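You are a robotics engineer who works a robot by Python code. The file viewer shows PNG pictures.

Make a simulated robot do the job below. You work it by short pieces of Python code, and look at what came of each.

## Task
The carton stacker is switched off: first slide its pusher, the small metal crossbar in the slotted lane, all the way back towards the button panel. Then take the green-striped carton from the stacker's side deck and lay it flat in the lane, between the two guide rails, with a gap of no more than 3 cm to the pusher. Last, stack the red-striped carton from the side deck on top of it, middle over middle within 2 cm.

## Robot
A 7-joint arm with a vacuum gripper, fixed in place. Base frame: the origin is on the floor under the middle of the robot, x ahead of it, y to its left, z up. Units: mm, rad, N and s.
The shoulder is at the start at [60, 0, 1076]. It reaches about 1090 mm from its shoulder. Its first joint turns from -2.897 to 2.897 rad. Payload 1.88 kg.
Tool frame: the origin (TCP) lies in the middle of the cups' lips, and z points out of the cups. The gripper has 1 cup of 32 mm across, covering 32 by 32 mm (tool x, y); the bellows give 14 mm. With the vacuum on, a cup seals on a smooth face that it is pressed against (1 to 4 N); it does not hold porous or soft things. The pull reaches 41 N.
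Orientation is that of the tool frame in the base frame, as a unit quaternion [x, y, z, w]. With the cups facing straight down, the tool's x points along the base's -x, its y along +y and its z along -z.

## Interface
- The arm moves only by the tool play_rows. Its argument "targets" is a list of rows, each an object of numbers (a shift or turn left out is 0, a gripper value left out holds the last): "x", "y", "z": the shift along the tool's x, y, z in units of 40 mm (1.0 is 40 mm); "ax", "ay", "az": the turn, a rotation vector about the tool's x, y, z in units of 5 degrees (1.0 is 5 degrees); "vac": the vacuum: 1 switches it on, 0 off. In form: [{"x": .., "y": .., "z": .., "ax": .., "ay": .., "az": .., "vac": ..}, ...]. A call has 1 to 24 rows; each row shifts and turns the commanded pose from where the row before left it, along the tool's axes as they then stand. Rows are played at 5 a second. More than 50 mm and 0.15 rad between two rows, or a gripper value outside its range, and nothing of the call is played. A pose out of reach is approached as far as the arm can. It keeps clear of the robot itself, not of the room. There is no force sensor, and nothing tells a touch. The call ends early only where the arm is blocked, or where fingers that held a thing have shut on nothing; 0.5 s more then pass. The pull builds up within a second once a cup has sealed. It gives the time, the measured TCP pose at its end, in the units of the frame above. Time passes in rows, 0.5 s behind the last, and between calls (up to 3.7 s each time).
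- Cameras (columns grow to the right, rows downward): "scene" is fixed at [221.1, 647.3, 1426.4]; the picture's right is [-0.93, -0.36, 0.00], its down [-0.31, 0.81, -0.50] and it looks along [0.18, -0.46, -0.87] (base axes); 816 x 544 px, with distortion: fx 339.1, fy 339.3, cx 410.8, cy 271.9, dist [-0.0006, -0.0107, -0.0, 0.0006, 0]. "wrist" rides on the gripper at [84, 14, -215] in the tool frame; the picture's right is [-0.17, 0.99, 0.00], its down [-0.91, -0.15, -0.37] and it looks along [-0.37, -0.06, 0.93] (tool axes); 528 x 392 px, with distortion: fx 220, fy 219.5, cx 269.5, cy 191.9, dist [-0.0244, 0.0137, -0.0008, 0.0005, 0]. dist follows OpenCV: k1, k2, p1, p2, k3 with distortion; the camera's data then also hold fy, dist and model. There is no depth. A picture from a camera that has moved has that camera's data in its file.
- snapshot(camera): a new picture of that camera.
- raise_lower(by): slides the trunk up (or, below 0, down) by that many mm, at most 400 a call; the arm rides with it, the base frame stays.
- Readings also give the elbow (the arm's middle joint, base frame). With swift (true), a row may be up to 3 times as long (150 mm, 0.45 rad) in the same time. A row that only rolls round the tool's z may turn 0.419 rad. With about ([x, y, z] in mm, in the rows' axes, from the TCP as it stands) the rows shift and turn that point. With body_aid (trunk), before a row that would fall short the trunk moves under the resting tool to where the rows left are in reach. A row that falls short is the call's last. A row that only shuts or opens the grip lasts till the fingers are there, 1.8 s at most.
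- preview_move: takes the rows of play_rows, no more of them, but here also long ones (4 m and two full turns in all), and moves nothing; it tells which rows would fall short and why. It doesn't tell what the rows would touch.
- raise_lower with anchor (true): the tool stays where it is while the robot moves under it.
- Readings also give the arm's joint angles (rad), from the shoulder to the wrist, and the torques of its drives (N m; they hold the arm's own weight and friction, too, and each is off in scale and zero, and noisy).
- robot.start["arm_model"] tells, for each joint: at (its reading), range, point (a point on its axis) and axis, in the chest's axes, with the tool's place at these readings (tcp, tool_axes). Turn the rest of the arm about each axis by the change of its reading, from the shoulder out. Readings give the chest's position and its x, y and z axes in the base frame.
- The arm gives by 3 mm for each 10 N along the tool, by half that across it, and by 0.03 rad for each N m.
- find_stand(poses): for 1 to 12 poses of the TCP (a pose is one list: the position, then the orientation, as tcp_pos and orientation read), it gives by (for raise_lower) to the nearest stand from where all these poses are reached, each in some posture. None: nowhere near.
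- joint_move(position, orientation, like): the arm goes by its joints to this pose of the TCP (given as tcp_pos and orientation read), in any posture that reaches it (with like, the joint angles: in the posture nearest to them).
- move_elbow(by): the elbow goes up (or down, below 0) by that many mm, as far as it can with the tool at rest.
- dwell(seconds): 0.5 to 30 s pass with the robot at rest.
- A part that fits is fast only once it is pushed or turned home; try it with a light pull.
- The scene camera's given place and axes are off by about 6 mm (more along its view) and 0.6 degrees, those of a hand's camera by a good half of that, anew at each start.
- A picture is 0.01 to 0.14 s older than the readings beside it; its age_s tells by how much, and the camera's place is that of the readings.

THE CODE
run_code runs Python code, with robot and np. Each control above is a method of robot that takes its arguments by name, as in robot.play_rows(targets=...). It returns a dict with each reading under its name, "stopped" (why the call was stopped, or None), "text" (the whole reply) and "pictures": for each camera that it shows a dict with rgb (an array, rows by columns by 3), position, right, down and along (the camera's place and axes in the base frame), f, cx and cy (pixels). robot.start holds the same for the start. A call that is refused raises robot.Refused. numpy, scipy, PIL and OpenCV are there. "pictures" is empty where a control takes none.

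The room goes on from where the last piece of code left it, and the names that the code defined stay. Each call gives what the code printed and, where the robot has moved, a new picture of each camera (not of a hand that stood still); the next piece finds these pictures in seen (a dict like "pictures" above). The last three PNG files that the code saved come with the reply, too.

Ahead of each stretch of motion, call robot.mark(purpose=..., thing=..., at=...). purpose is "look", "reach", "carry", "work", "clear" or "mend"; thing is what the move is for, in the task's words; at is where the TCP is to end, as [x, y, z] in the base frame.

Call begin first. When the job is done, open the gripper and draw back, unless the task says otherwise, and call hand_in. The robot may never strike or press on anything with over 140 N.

Request:
begin()

```text
The code runs in /workdir/runs/start0.
clock: 0.0
tcp_pos: [159.7, 451.3, 1004.7]
orientation: [-0.001, 1.0, -0.001, 0.0]
joint angles: [-1.351, 0.007, 0.316, 1.717, -0.363, 1.297, 0.988]
joint torques: [-0.24, -13.61, -13.88, -9.79, 0.01, 0.05, -0.02]
elbow: [80.4, 99.1, 1448.7]
trunk travel left (down, up): [-519.0, 71.0]
chest position: [0.1, 1.6, 1075.3]
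chest axes: [[1.0, 0.0004, 0.0003], [-0.0004, 1.0, -0.0011], [-0.0003, 0.0011, 1.0]]
at 0 s; pictures: scene, wrist
```

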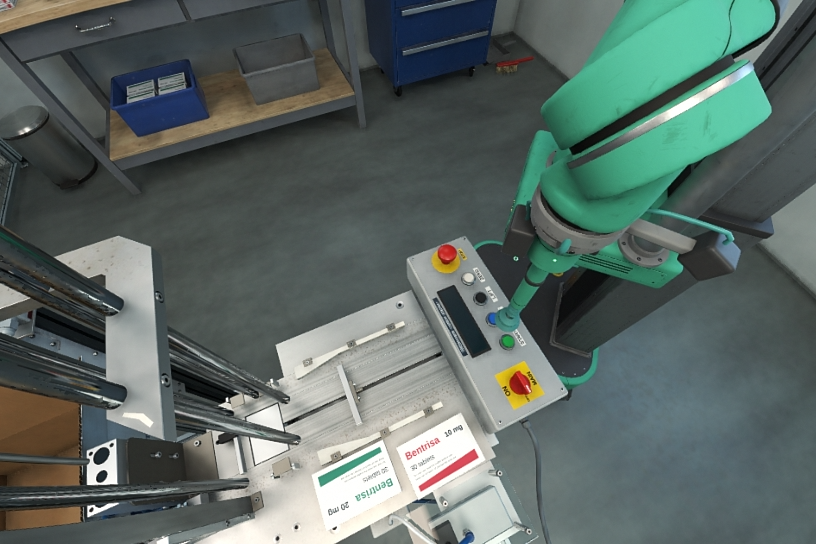

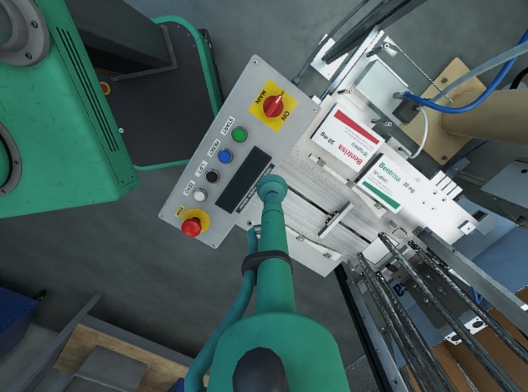

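```python
import cv2, json
from PIL import Image
S=robot.start
print({k:(v if k!='pictures' else None) for k,v in S.items()})
for c,p in S['pictures'].items():
    print(c,{k:v for k,v in p.items() if k!='rgb'})
sc=S['pictures']['scene']; wr=S['pictures']['wrist']
def crop(p,x0,y0,x1,y1,s,name):
    im=Image.fromarray(p['rgb'][y0:y1,x0:x1]).resize(((x1-x0)*s,(y1-y0)*s),Image.BICUBIC); im.save(name)
crop(sc,230,270,530,544,4,'a.png')
crop(wr,250,70,470,290,5,'b.png')
```

```text
{'stopped': None, 'text': 'clock: 0.0\ntcp_pos: [159.7, 451.3, 1004.7]\norientation: [-0.001, 1.0, -0.001, 0.0]\njoint angles: [-1.351, 0.007, 0.316, 1.717, -0.363, 1.297, 0.988]\njoint torques: [-0.24, -13.61, -13.88, -9.79, 0.01, 0.05, -0.02]\nelbow: [80.4, 99.1, 1448.7]\ntrunk travel left (down, up): [-519.0, 71.0]\nchest position: [0.1, 1.6, 1075.3]\nchest axes: [[1.0, 0.0004, 0.0003], [-0.0004, 1.0, -0.0011], [-0.0003, 0.0011, 1.0]]', 'clock': 0.0, 'tcp_pos': [159.7, 451.3, 1004.7], 'orientation': [-0.001, 1.0, -0.001, 0.0], 'joint angles': [-1.351, 0.007, 0.316, 1.717, -0.363, 1.297, 0.988], 'joint torques': [-0.24, -13.61, -13.88, -9.79, 0.01, 0.05, -0.02], 'elbow': [80.4, 99.1, 1448.7], 'trunk travel left (down, up)': [-519.0, 71.0], 'chest position': [0.1, 1.6, 1075.3], 'chest axes': [[1.0, 0.0004, 0.0003], [-0.0004, 1.0, -0.0011], [-0.0003, 0.0011, 1.0]], 'pictures': None, 'arm_model': {'at': [-1.35036, 0.00768, 0.31608, 1.71688, -0.36233, 1.29713, 0.98768], 'range': [[-2.86234, 2.86234], [-1.46608, 2.05949], [-0.45379, 1.65806], [0.03491, 2.56563], [-2.86234, 2.86234], [-2.86234, 2.86234], [-3.00197, 3.00197]], 'point': [[60.2, -1.0, -172.4], [60.3, -1.1, 0.6], [60.7, 0.1, 198.8], [82.7, 98.1, 374.3], [110.5, 222.0, 354.3], [161.2, 448.4, 236.7], [161.1, 448.5, 166.7]], 'axis': [[-0.0003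, 0.0011, -1.0], [-0.9758, 0.2187, 0.0005], [-0.9758, 0.2187, 0.0005], [-0.9758, 0.2187, 0.0005], [0.1949, 0.8705, -0.4519], [-0.7231, 0.4772, -0.4994], [-0.0004, 0.0011, -1.0]], 'slides': [False, False, False, False, False, False, False], 'tcp': [161.0, 448.8, -69.3], 'tool_axes': [[-1.0, -0.0002, 0.0004], [-0.0002, 1.0, 0.0011], [-0.0004, 0.0011, -1.0]]}}
scene {'position': array([ 221.1,  647.3, 1426.4]), 'right': array([-0.9344, -0.3564,  0.    ]), 'down': array([-0.3096,  0.8118, -0.4951]), 'along': array([ 0.1764, -0.4626, -0.8689]), 'f': 339.1, 'cx': 410.8, 'cy': 271.9, 'fy': 339.3, 'dist': array([-0.0006, -0.0107, -0.    ,  0.0006,  0.    ]), 'model': 'radial', 'age_s': 0.069}
wrist {'position': array([  75. ,  466.5, 1219.8]), 'right': array([ 0.1651,  0.9863, -0.0019]), 'down': array([ 0.9147, -0.1524,  0.3743]), 'along': array([ 0.3689, -0.0635, -0.9273]), 'f': 220.0, 'cx': 269.5, 'cy': 191.9, 'fy': 219.5, 'dist': array([-0.0244,  0.0137, -0.0008,  0.0005,  0.    ]), 'model': 'radial', 'age_s': 0.026}
at 0 s; pictures: a.png, b.png
```

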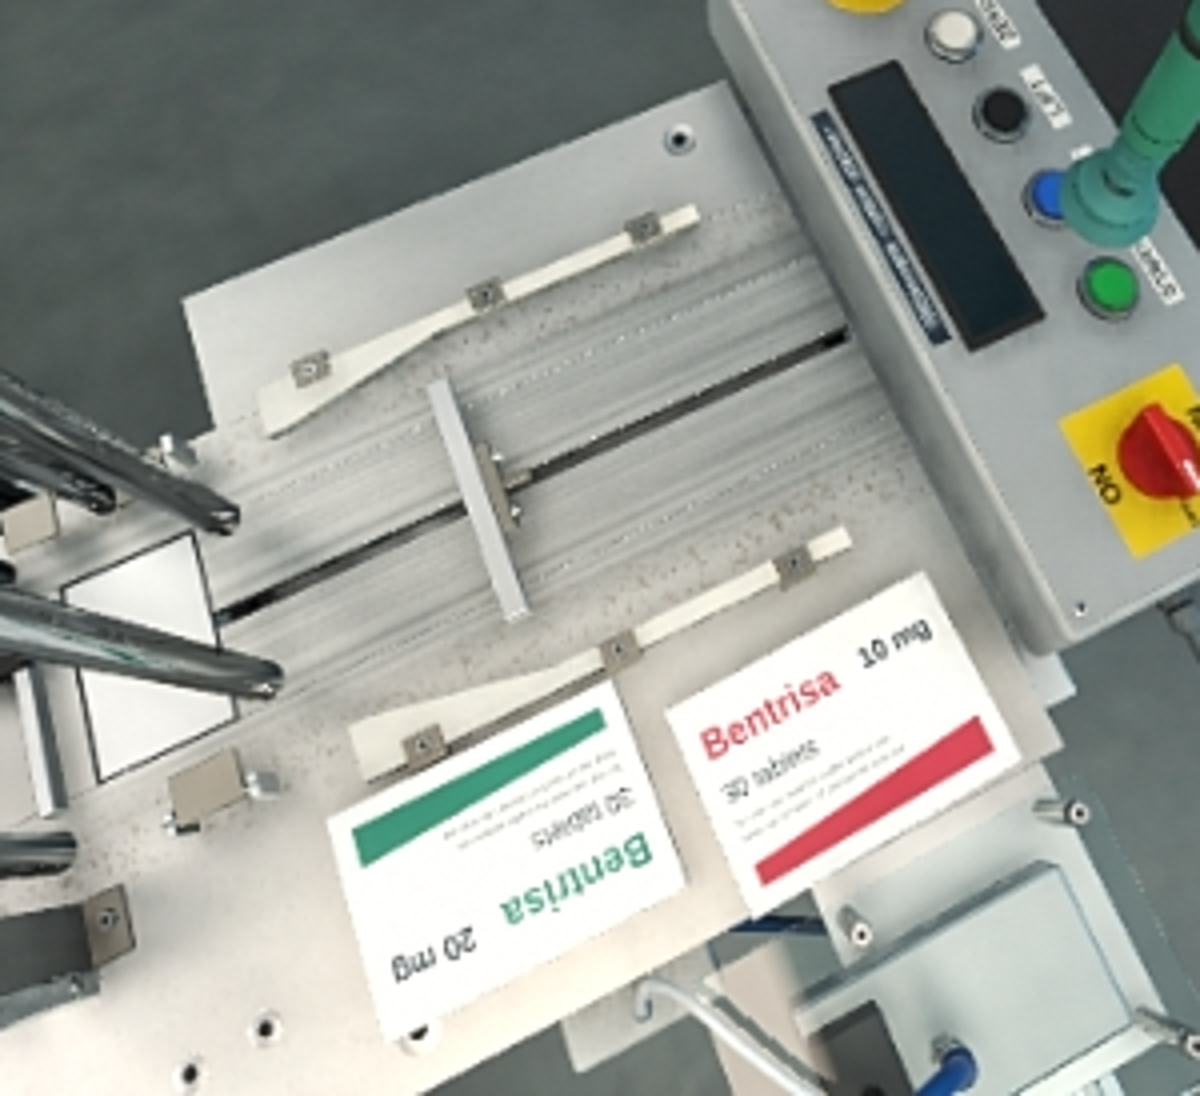

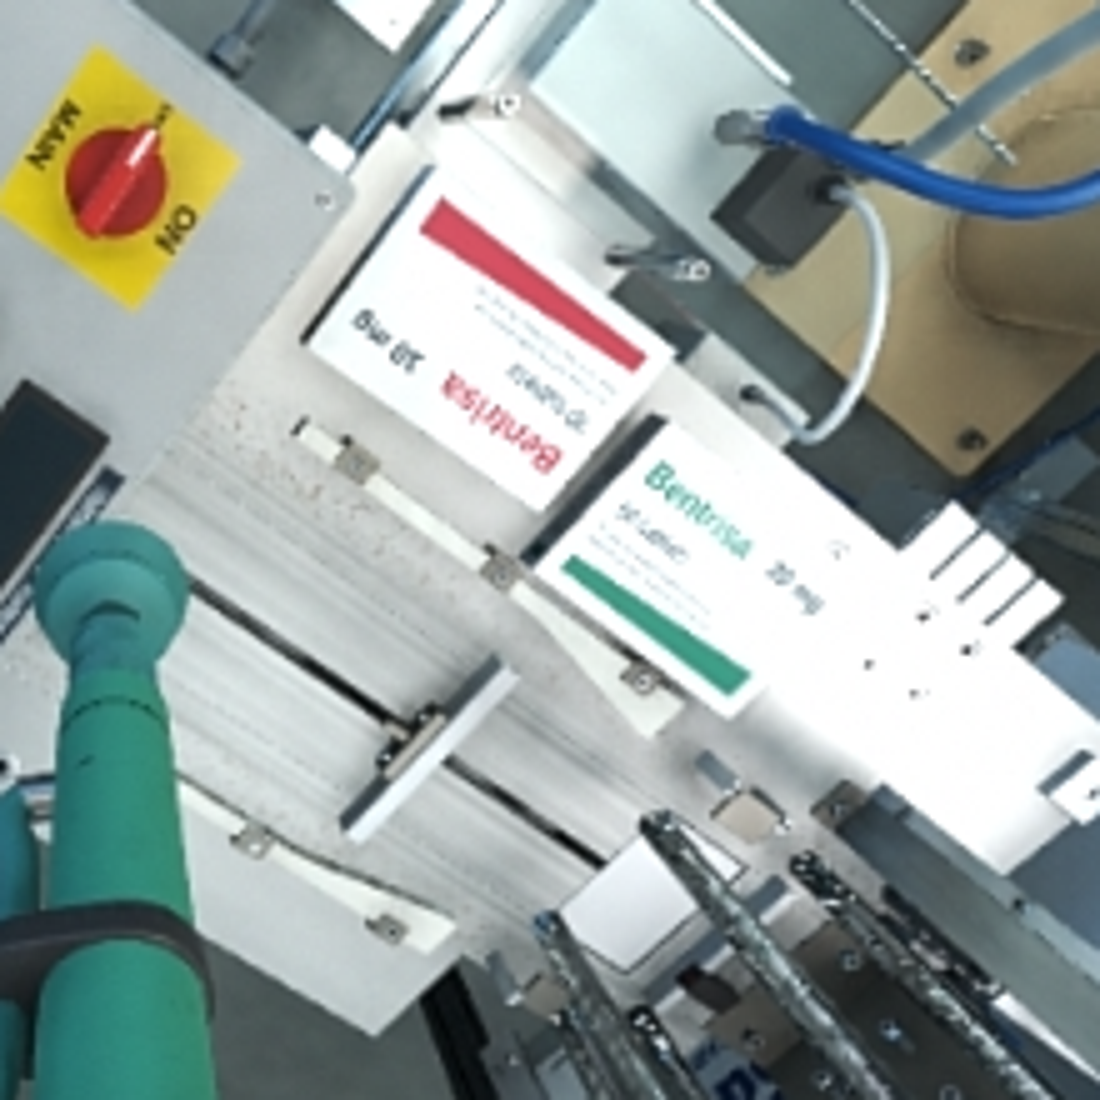

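```python
def K(p): return np.array([[p['f'],0,p['cx']],[0,p['fy'],p['cy']],[0,0,1]])
def Rm(p): return np.array([p['right'],p['down'],p['along']]).T
def ray(p,uv):
    n=cv2.undistortPoints(np.array([[uv]],float),K(p),np.array(p['dist']))[0,0]
    d=Rm(p)@np.array([n[0],n[1],1]); return np.array(p['position'],float),d/np.linalg.norm(d)
def proj(p,X):
    X=np.atleast_2d(np.array(X,float)); c=(X-p['position'])@Rm(p)
    return cv2.projectPoints(c,np.zeros(3),np.zeros(3),K(p),np.array(p['dist']))[0][:,0]
def tri(obs):
    A=np.zeros((3,3));b=np.zeros(3);rs=[ray(p,uv) for p,uv in obs]
    for o,d in rs:
        M=np.eye(3)-np.outer(d,d);A+=M;b+=M@o
    X=np.linalg.solve(A,b)
    return X,[np.linalg.norm(np.cross(X-o,d)) for o,d in rs]
def onz(p,uv,z):
    o,d=ray(p,uv); return o+d*(z-o[2])/d[2]
def un(uv,x0,y0,s): return (x0+(uv[0]+.5)/s-.5,y0+(uv[1]+.5)/s-.5)
np.set_printoptions(precision=1,suppress=True)
pairs={'r1':((995,749),(441,197)),'r2':((979,714),(420,230)),'r3':((763,887),(646,354)),'r4':((755,864),(636,373)),
'g1':((351,830),(730,697)),'g2':((601,707),(561,570)),'g3':((363,867),(751,675)),'g4':((607,727),(572,554)),
's1':((424,745),(642,681)),'s2':((618,650),(500,570)),'s3':((794,565),(357,461)),'s4':((311,369),(385,928)),'s5':((486,295),(253,843)),
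'p1':((429,383),(356,842)),'p2':((446,378),(342,830)),'p3':((506,620),(518,678)),'p4':((527,614),(503,665)),
'panelscrew':((1080,608),(324,199)),'yel1':((1059,421),(136,310)),'yel2':((1140,559),(241,161)),
'slotend':((220,616),(603,864)),'hole1':((265,1029),(869,664)),'hole2':((190,1074),(915,693)),'plate':((100,782),(745,872)),
'rc1':((665,709),(541,512)),'rc2':((922,571),(308,345)),'rc3':((1020,760),(431,170)),'gc1':((328,818),(729,717)),'gc2':((611,679),(533,570)),'gc3':((686,886),(665,421))}
for k,(a,b) in pairs.items():
    X,e=tri([(sc,un(a,230,270,4)),(wr,un(b,250,70,5))]); print(k,X,np.round(e[0]*2,1))
crop(sc,320,335,460,445,8,'a.png')
crop(wr,290,170,380,260,12,'b.png')
crop(sc,400,130,740,440,3,'c.png')
```

```text
r1 [111.1 596.  751.2] 9.3
r2 [122.  585.8 755.3] 9.4
r3 [188.5 680.4 746.3] 9.0
r4 [194.7 673.8 751.9] 9.1
g1 [362.  724.9 744.2] 8.4
g2 [279.9 642.6 749.1] 7.9
g3 [351.1 734.7 744.2] 7.2
g4 [274.4 648.9 745.5] 8.1
s1 [348.5 684.7 739.5] 7.9
s2 [282.3 618.9 734.7] 10.4
s3 [218.1 555.8 737.9] 11.1
s4 [483.6 553.5 728.4] 6.8
s5 [415.3 487.5 731.3] 8.5
p1 [420.7 540.2 735.8] 8.9
p2 [415.  534.2 731.7] 9.0
p3 [336.6 625.2 739.5] 7.4
p4 [329.1 619.  737.5] 6.7
panelscrew [101.2 538.4 812.2] 9.8
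yel1 [127.9 467.4 811.2] 10.8
yel2 [ 83.5 511.3 816.7] 8.3
slotend [466.4 672.8 723.5] 9.9
hole1 [365.5 803.3 725.5] 7.3
hole2 [386.8 828.4 724.6] 7.9
plate [482.6 750.6 723.6] 5.1
rc1 [252.  633.8 747.7] 10.4
rc2 [161.6 537.9 747.3] 10.4
rc3 [ 99.7 595.1 744.7] 6.9
gc1 [373.2 724.7 744.3] 9.0
gc2 [280.  631.  744.9] 9.2
gc3 [219.8 691.6 741.9] 7.4
at 0 s; pictures: a.png, b.png, c.png
```

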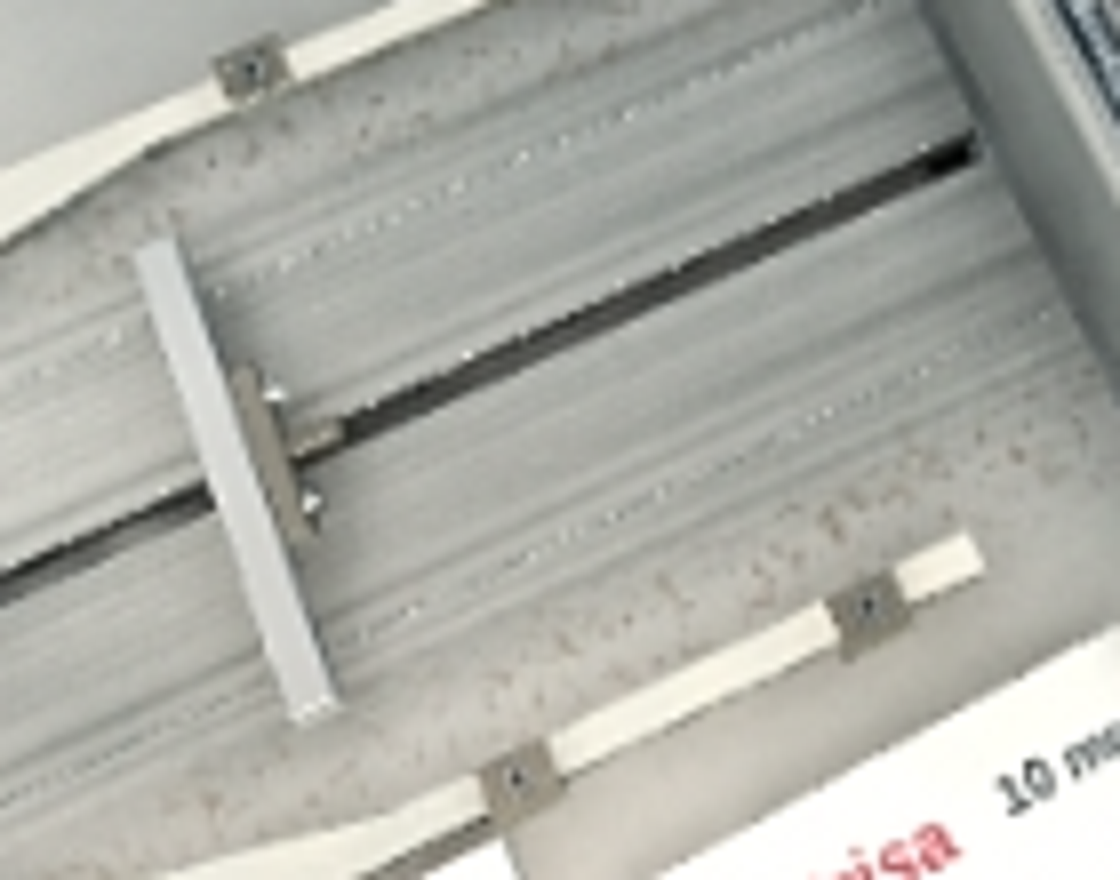

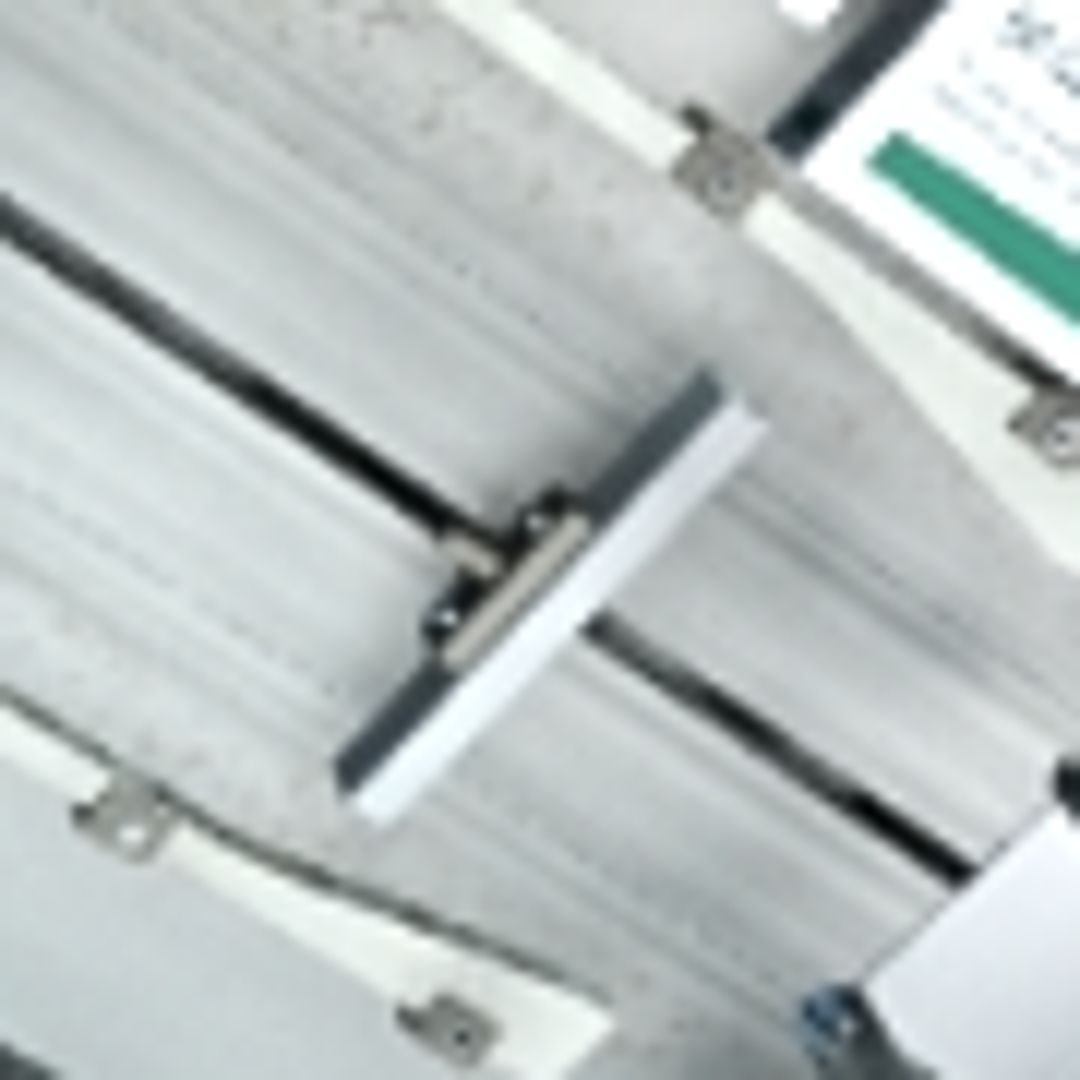

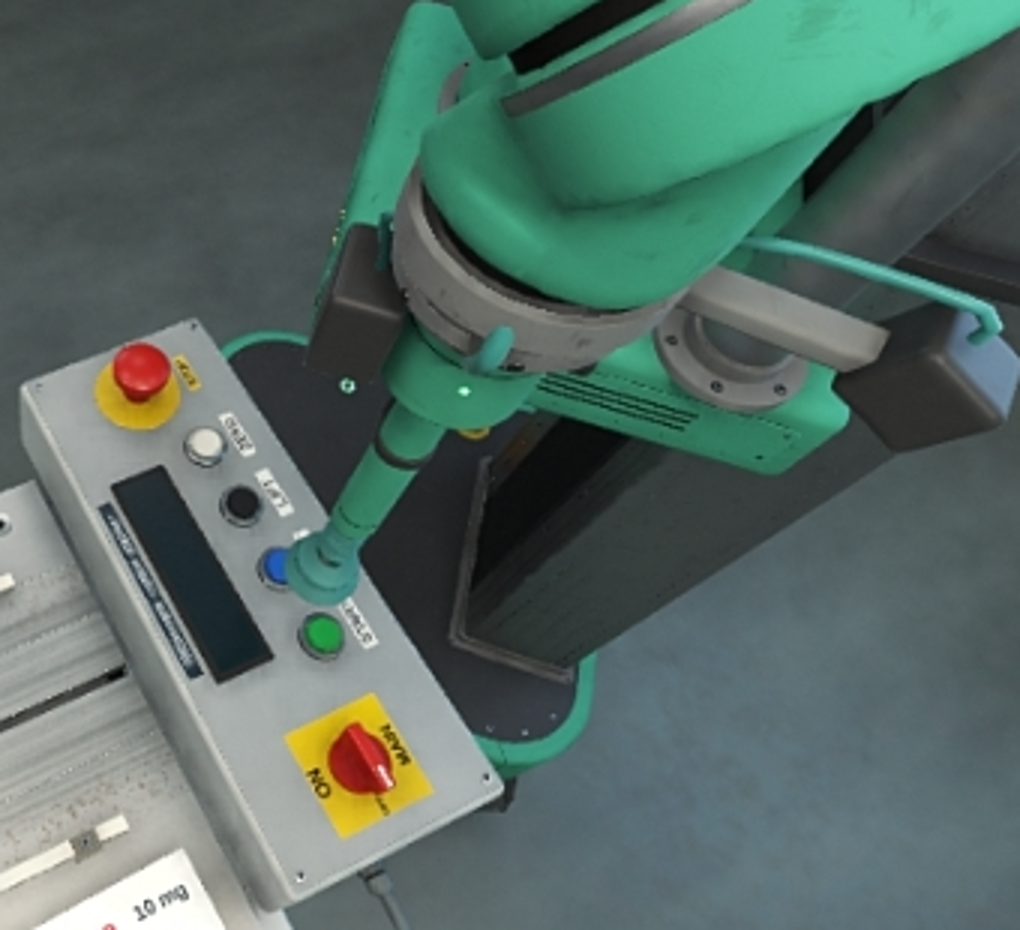

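```python
U=np.array([1,1,0])/2**.5; V=np.array([-1,1,0])/2**.5
def L(X): X=np.array(X); return np.array([X@U,X@V,X[2]])
def B(u,v,z): return u*U+v*V+np.array([0,0,z])
for k,(a,b) in pairs.items():
    X,e=tri([(sc,un(a,230,270,4)),(wr,un(b,250,70,5))]); print(k,L(X))
for k,(a,b) in {'rod1':((228,518),(546,922)),'rod2':((272,680),(655,822))}.items():
    X,e=tri([(sc,un(a,230,270,4)),(wr,un(b,250,70,5))]); print(k,X,L(X),e)
for z in (950,1000,1050,1100):
    print(z,[L(onz(sc,uv,z)) for uv in [(113,304),(115,396),(152,248),(165,438),(118,236)]])
print('slot end',L(onz(sc,un((846,335),230,270,4),722)))
print('tcp',L(S['tcp_pos']),proj(sc,S['tcp_pos']),proj(wr,S['tcp_pos']))
def overlay(p,x0,y0,x1,y1,s,name,curves):
    im=np.array(Image.fromarray(p['rgb'][y0:y1,x0:x1]).resize(((x1-x0)*s,(y1-y0)*s),Image.BICUBIC))
    for c in curves:
        q=(proj(p,c)-[x0,y0]+.5)*s-.5
        if len(q)==1: cv2.drawMarker(im,tuple(int(round(t)) for t in q[0]),(255,0,0),cv2.MARKER_CROSS,12,1)
        else: cv2.polylines(im,[np.round(q).astype(np.int32)],False,(255,0,0),1,cv2.LINE_AA)
    Image.fromarray(im).save(name)
def circ(c,r): 
    t=np.linspace(0,2*np.pi,60); return np.array(c)+r*np.c_[np.cos(t),np.sin(t),0*t]
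T=np.array(S['tcp_pos'])
cs=[circ(T,16),[T,T+[0,0,150]],circ(T+[0,0,50],10)]
overlay(sc,480,240,580,345,10,'a.png',cs)
overlay(wr,225,160,325,270,10,'b.png',cs)
crop(sc,0,200,330,544,3,'c.png')
```

```text
r1 [500.1 342.9 751.2]
r2 [500.5 328.  755.3]
r3 [614.4 347.9 746.3]
r4 [614.1 338.8 751.9]
g1 [768.6 256.6 744.2]
g2 [652.3 256.5 749.1]
g3 [767.8 271.2 744.2]
g4 [652.9 264.8 745.5]
s1 [730.5 237.7 739.5]
s2 [637.2 238.  734.7]
s3 [547.3 238.8 737.9]
s4 [733.4  49.4 728.4]
s5 [638.4  51.1 731.3]
p1 [679.5  84.5 735.8]
p2 [671.2  84.3 731.7]
p3 [680.  204.1 739.5]
p4 [670.4 205.  737.5]
panelscrew [452.2 309.2 812.2]
yel1 [420.9 240.1 811.2]
yel2 [420.6 302.5 816.7]
slotend [805.5 145.9 723.5]
hole1 [826.5 309.5 725.5]
hole2 [859.3 312.3 724.6]
plate [872.  189.5 723.6]
rc1 [626.4 270.  747.7]
rc2 [494.6 266.1 747.3]
rc3 [491.3 350.3 744.7]
gc1 [776.3 248.5 744.3]
gc2 [644.2 248.2 744.9]
gc3 [644.5 333.7 741.9]
rod1 [476.7 632.9 749.9] [784.7 110.4 749.9] [np.float64(3.9420393069231006), np.float64(3.9420393069230637)]
rod2 [420.5 685.6 754.6] [782.1 187.5 754.6] [np.float64(4.1502902690971), np.float64(4.150290269097138)]
950 [array([947. , -82.6, 950. ]), array([946.5,  66.2, 950. ]), array([ 884.3, -168.1,  950. ]), array([888. , 147.6, 950. ]), array([ 937.8, -219.5,  950. ])]
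1000 [array([ 912. ,  -42.3, 1000. ]), array([ 911.6,   90.9, 1000. ]), array([ 855.9, -118.8, 1000. ]), array([ 859.2,  163.7, 1000. ]), array([ 903.8, -164.8, 1000. ])]
1050 [array([ 877.1,   -2. , 1050. ]), array([ 876.7,  115.6, 1050. ]), array([ 827.5,  -69.5, 1050. ]), array([ 830.5,  179.8, 1050. ]), array([ 869.8, -110.2, 1050. ])]
1100 [array([ 842.1,   38.3, 1100. ]), array([ 841.8,  140.2, 1100. ]), array([ 799.2,  -20.2, 1100. ]), array([ 801.7,  196. , 1100. ]), array([ 835.8,  -55.5, 1100. ])]
slot end [472.4 141.  722. ]
tcp [ 432.   206.2 1004.7] [[507.5 324.1]] [[268.9 191.2]]
at 0 s; pictures: a.png, b.png, c.png
```

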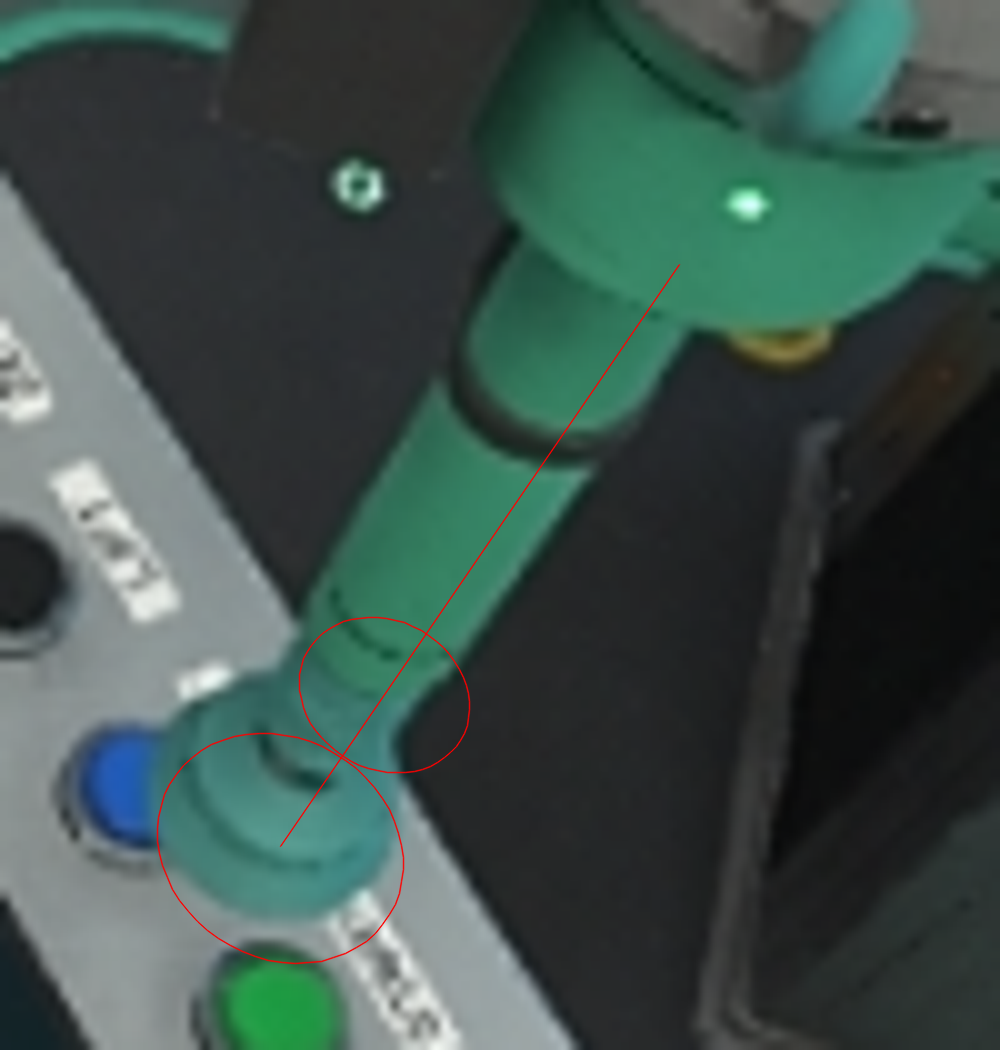

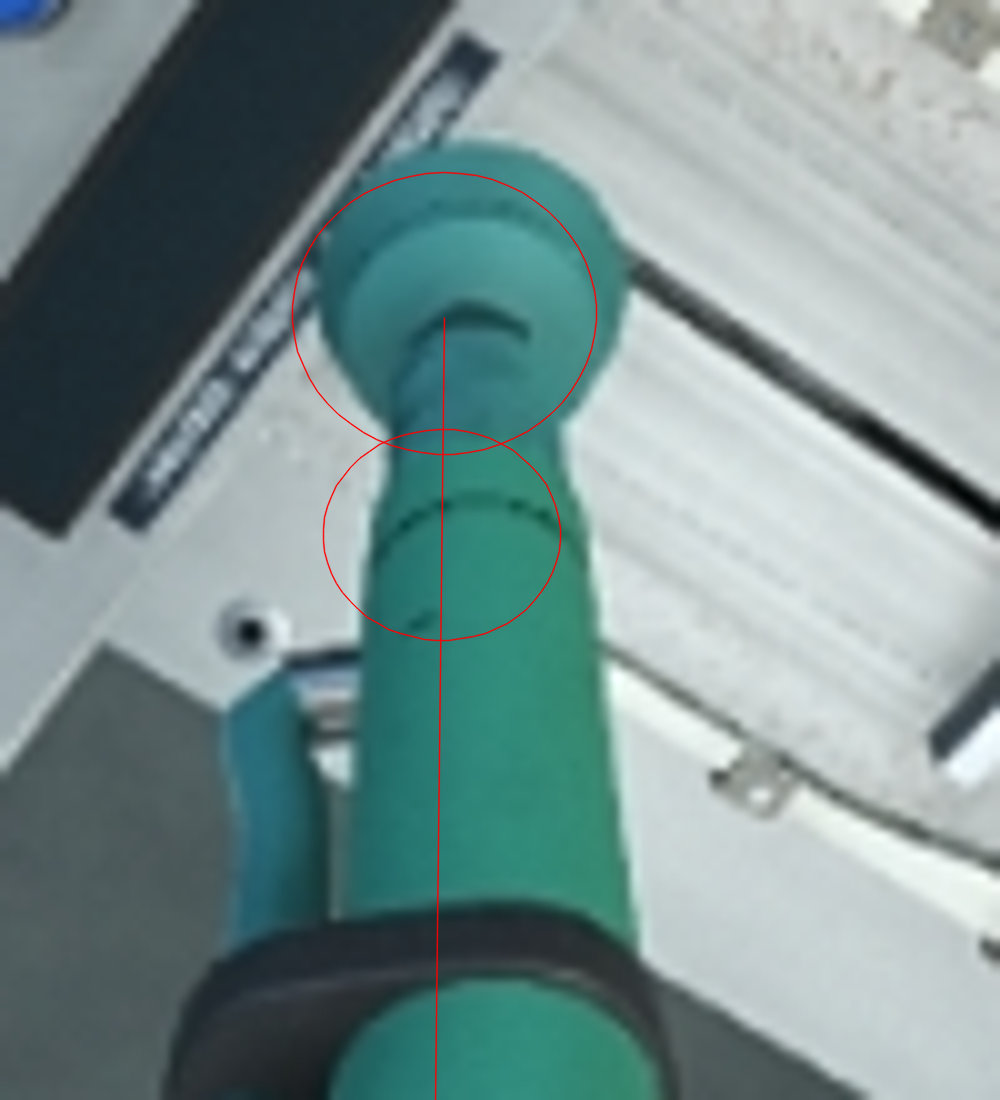

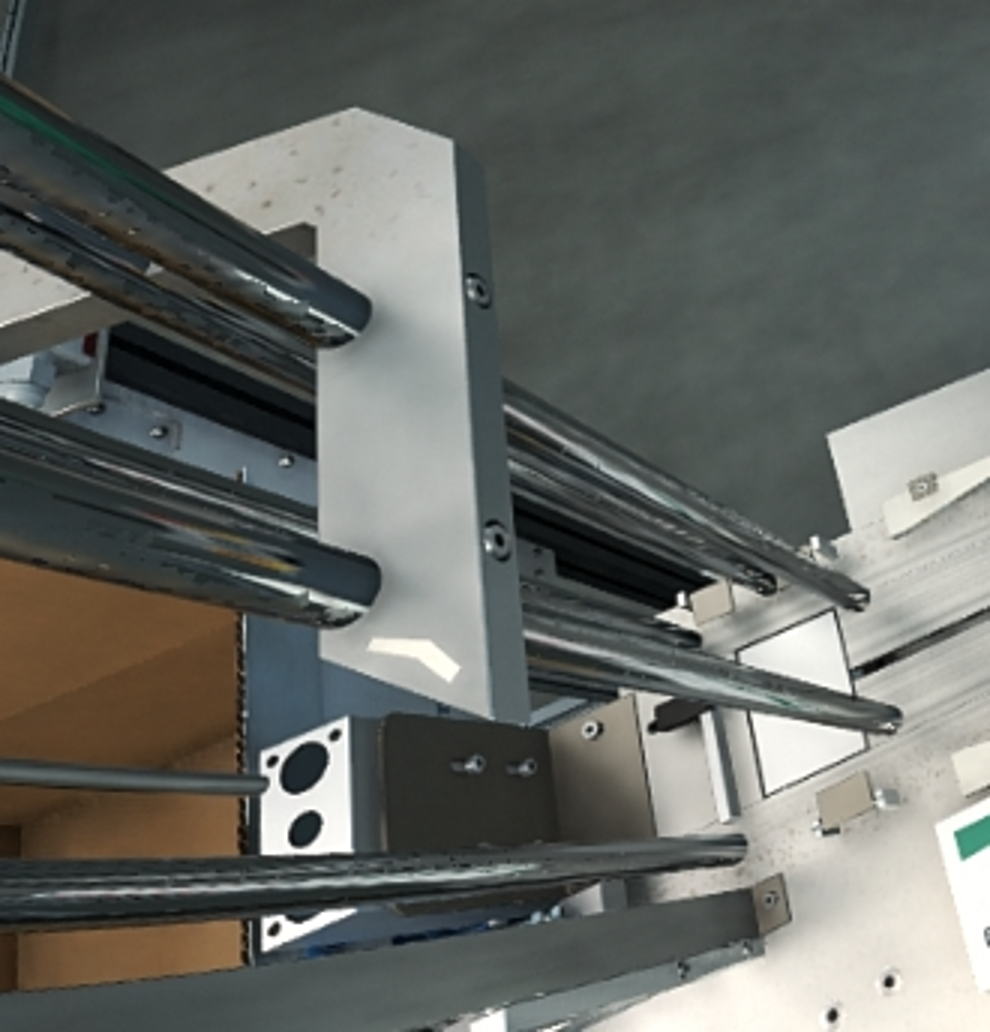

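```python
from scipy.spatial.transform import Rotation as Ro
for z in (1160,1183,1200):
    print(z,[L(onz(sc,uv,z)) for uv in [(113,304),(115,396),(152,248),(165,438),(118,236),(107,419),(175,441)]])
AM=S['arm_model']; CH=np.array(S['chest position']); CA=np.array(S['chest axes']).T
pts=np.array(AM['point'])@CA.T+CH; axs=np.array(AM['axis'])@CA.T
def circ3(c,a,r):
    a=np.array(a)/np.linalg.norm(a); e=np.cross(a,[0.3,0.2,1]); e/=np.linalg.norm(e); f=np.cross(a,e)
    t=np.linspace(0,2*np.pi,60)[:,None]; return c+r*(np.cos(t)*e+np.sin(t)*f)
def sph(p,c,r):
    d=c-p['position']; D=np.linalg.norm(d); return circ3(c-d/D*r*r/D,d,r*np.sqrt(1-r*r/D/D))
overlay(sc,470,0,816,345,3,'a.png',[sph(sc,pts[5],50),sph(sc,pts[5],70),[pts[5]],[pts[5],pts[5]-axs[4]*120],[pts[5]-axs[5]*40,pts[5]+axs[5]*40]])
R0=Ro.from_quat([0,1,0,0])
def rows_for(p0,r0,way):
    rows=[];p=np.array(p0,float);r=r0
    for w in way:
        q,rq=np.array(w[0],float),w[1]
        d=r.inv().apply(q-p)/40; a=np.degrees((r.inv()*rq).as_rotvec())/5
        row=dict(x=d[0],y=d[1],z=d[2],ax=a[0],ay=a[1],az=a[2]); row={k:float(v) for k,v in row.items()}
        if len(w)>2 and w[2] is not None: row['vac']=w[2]
        rows.append(row);p,r=q,rq
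    return rows
RT=Ro.from_rotvec(-V*np.radians(10))*R0
print('tool z',L(RT.apply([0,0,100])))
r=robot.preview_move(targets=rows_for(S['tcp_pos'],Ro.from_quat(S['orientation']),[(B(620,160,830),RT),(B(705,145,770),RT),(B(705,145,730),RT),(B(515,145,728),R0),(B(710,291,780),R0),(B(710,291,740),R0)]))
print(r['text'])
```

```text
1160 [array([ 800.2,   86.7, 1160. ]), array([ 800. ,  169.9, 1160. ]), array([ 765.1,   38.9, 1160. ]), array([ 767.2,  215.4, 1160. ]), array([ 795.1,   10.1, 1160. ]), array([ 805.9,  184.9, 1160. ]), array([ 760.8,  220.3, 1160. ])]
1183 [array([ 784.1,  105.2, 1183. ]), array([ 783.9,  181.2, 1183. ]), array([ 752.1,   61.5, 1183. ]), array([ 754. ,  222.8, 1183. ]), array([ 779.4,   35.2, 1183. ]), array([ 789.4,  195. , 1183. ]), array([ 748.1,  227.3, 1183. ])]
1200 [array([ 772.3,  118.9, 1200. ]), array([ 772. ,  189.6, 1200. ]), array([ 742.5,   78.3, 1200. ]), array([ 744.2,  228.3, 1200. ]), array([ 767.9,   53.8, 1200. ]), array([ 777.1,  202.4, 1200. ]), array([ 738.8,  232.4, 1200. ])]
tool z [ 17.4  -0.  -98.5]
every row is in reach
at 0 s; pictures: scene, wrist, a.png
```

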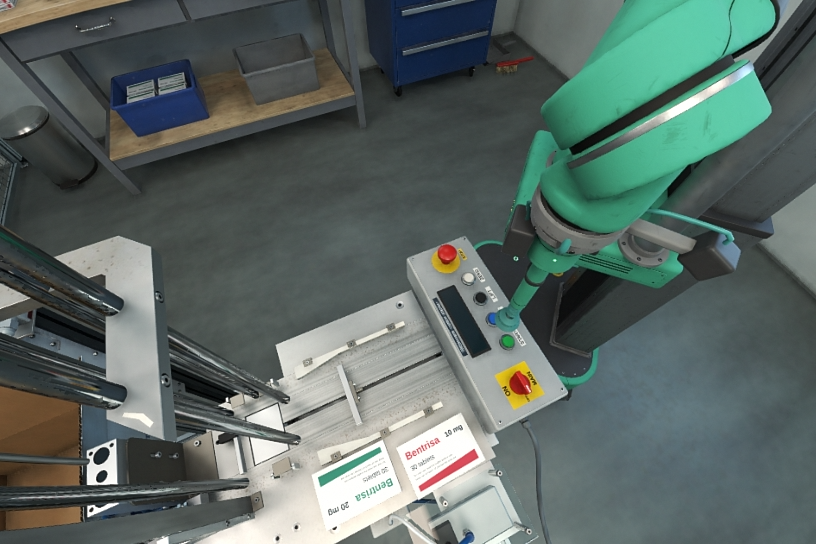

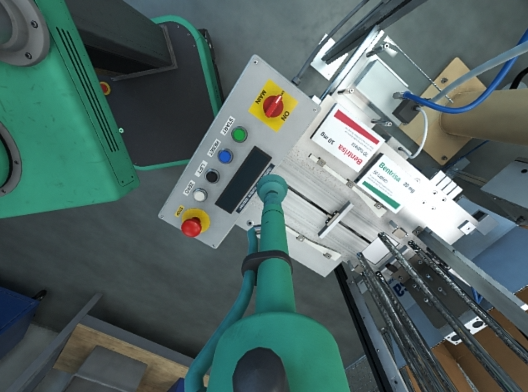

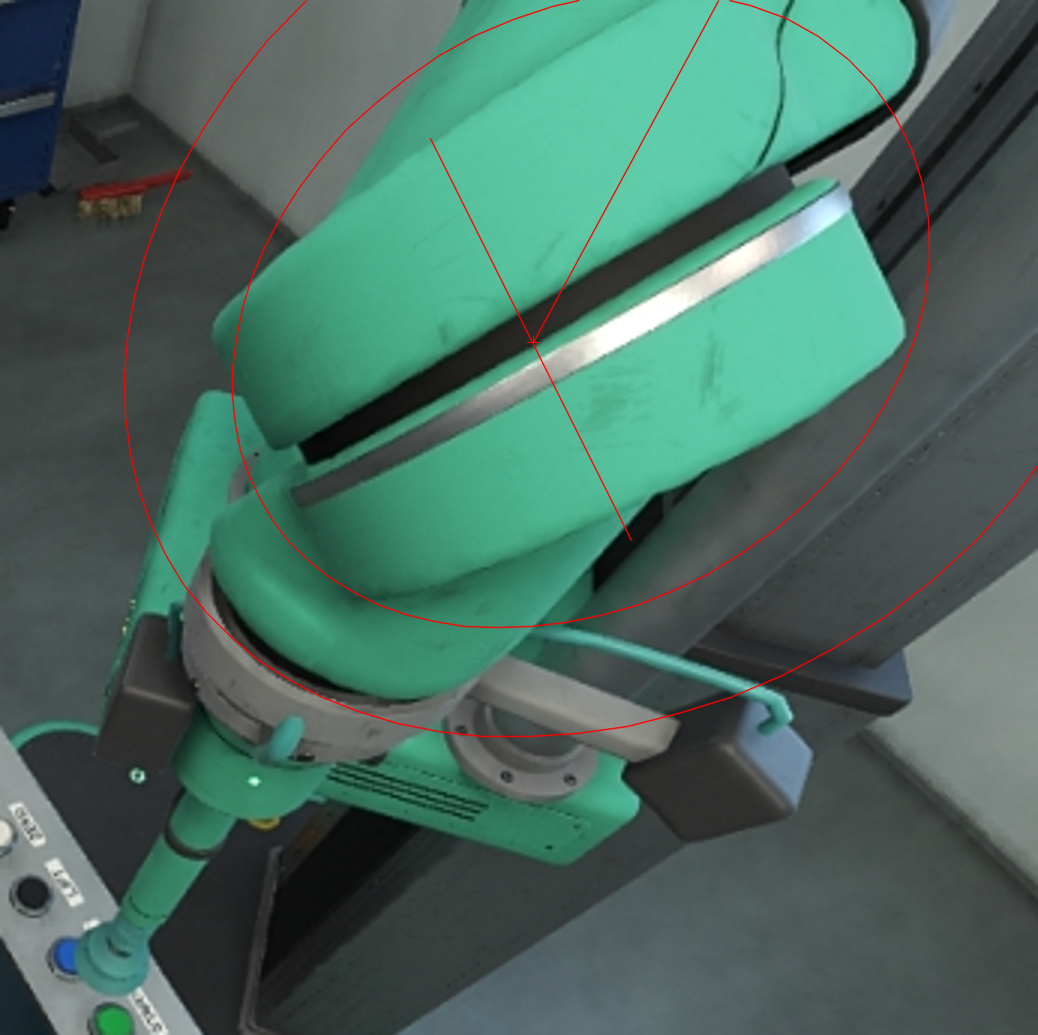

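```python
from scipy.interpolate import PchipInterpolator
from scipy.spatial.transform import Slerp
cur={'p':np.array(S['tcp_pos']),'r':Ro.from_quat(S['orientation'])}
views=[dict(scene=sc,wrist=wr,p=np.array(S['tcp_pos']),q=S['orientation'])]
def plan(pts,r1=None,step=36,ramp=2,p0=None,r0=None,nmin=1):
    p0=cur['p'] if p0 is None else p0; r0=cur['r'] if r0 is None else r0; r1=r0 if r1 is None else r1
    P=np.array([p0]+list(pts)); s=np.r_[0,np.cumsum(np.linalg.norm(np.diff(P,axis=0),axis=1))]
    D=PchipInterpolator(s,np.array([L(x) for x in P]))(np.linspace(0,s[-1],400)); D=np.array([B(*x) for x in D])
    a=np.r_[0,np.cumsum(np.linalg.norm(np.diff(D,axis=0),axis=1))]
    n=nmin
    while True:
        w=np.array([min(1,(i+.7)/(ramp+.7),(n-i-.3)/(ramp+.7)) for i in range(n)])
        if w.sum()*step>=a[-1]: break
        n+=1
    f=np.clip(np.cumsum(w)/w.sum(),0,1); sl=Slerp([0,1],Ro.concatenate([r0,r1]))
    return [(np.array([np.interp(t*a[-1],a,D[:,k]) for k in range(3)]),sl(t),None) for t in f]
def play(way):
    global last
    r=robot.play_rows(targets=rows_for(cur['p'],cur['r'],way)); last=r
    cur['p'],cur['r']=np.array(way[-1][0]),way[-1][1]
    print(r['text']); print('cmd L',L(cur['p']),'meas L',L(r['tcp_pos']),'stopped',r['stopped'])
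    return r
def keep():
    views.append(dict(scene=seen['scene'],wrist=seen['wrist'],p=np.array(last['tcp_pos']),q=last['orientation'])); return len(views)-1
RT=Ro.from_rotvec(-V*np.radians(5))*R0
robot.mark(purpose='reach',thing='pusher',at=[float(x) for x in B(705,145,728)])
w=plan([B(665,152,800)],RT,step=40); print(len(w))
r=play(w)
```

```text
11
clock: 3.3
tcp_pos: [364.5, 576.7, 799.3]
orientation: [0.0, 0.999, 0.032, 0.031]
joint angles: [-1.096, 0.607, 0.382, 1.255, -0.284, 0.944, 0.867]
joint torques: [-0.28, -24.48, -16.92, -8.78, -0.04, 0.08, -0.03]
elbow: [196.0, 266.6, 1315.3]
joints allow a turn about the tool's z of: [2.094, -3.84]
trunk travel left (down, up): [-519.0, 71.0]
chest position: [0.6, 2.0, 1075.3]
chest axes: [[1.0, 0.0, -0.0002], [0.0, 1.0, -0.0014], [0.0002, 0.0014, 1.0]]
cmd L [665. 152. 800.] meas L [665.5 150.  799.3] stopped None
at 3 s; pictures: scene, wrist
```

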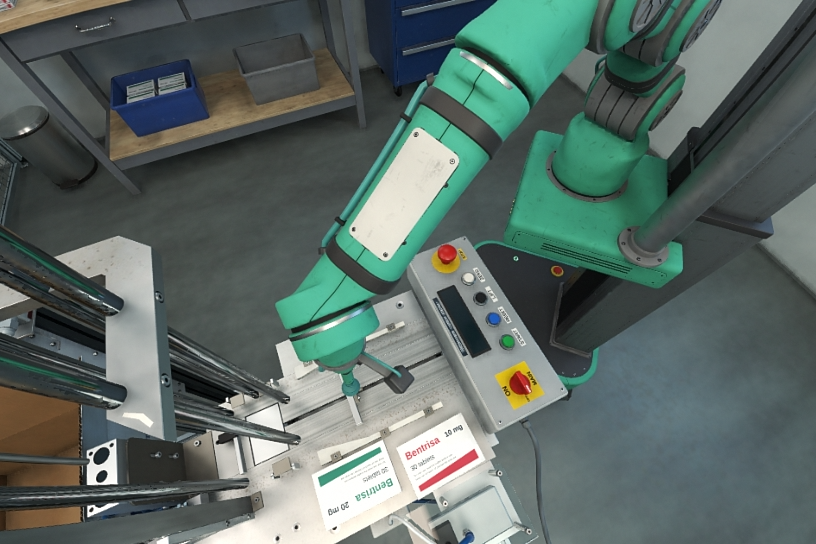

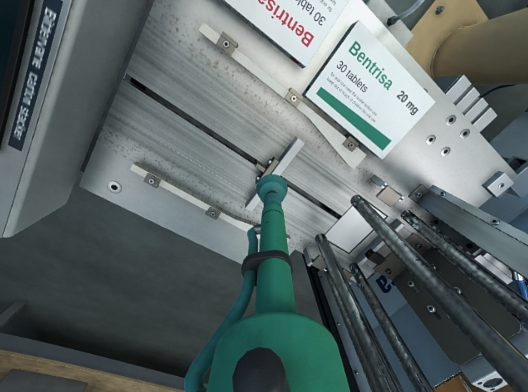

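```python
keep()
w1=views[1]['wrist']; s1=views[1]['scene']
crop(w1,270,0,490,220,5,'a.png')
crop(w1,90,10,310,240,5,'b.png')
T=views[1]['p']; Rq=Ro.from_quat(views[1]['q'])
overlay(s1,320,350,400,430,12,'c.png',[circ3(T,Rq.apply([0,0,1]),16)])
```

```text
at 3 s; pictures: a.png, b.png, c.png
```

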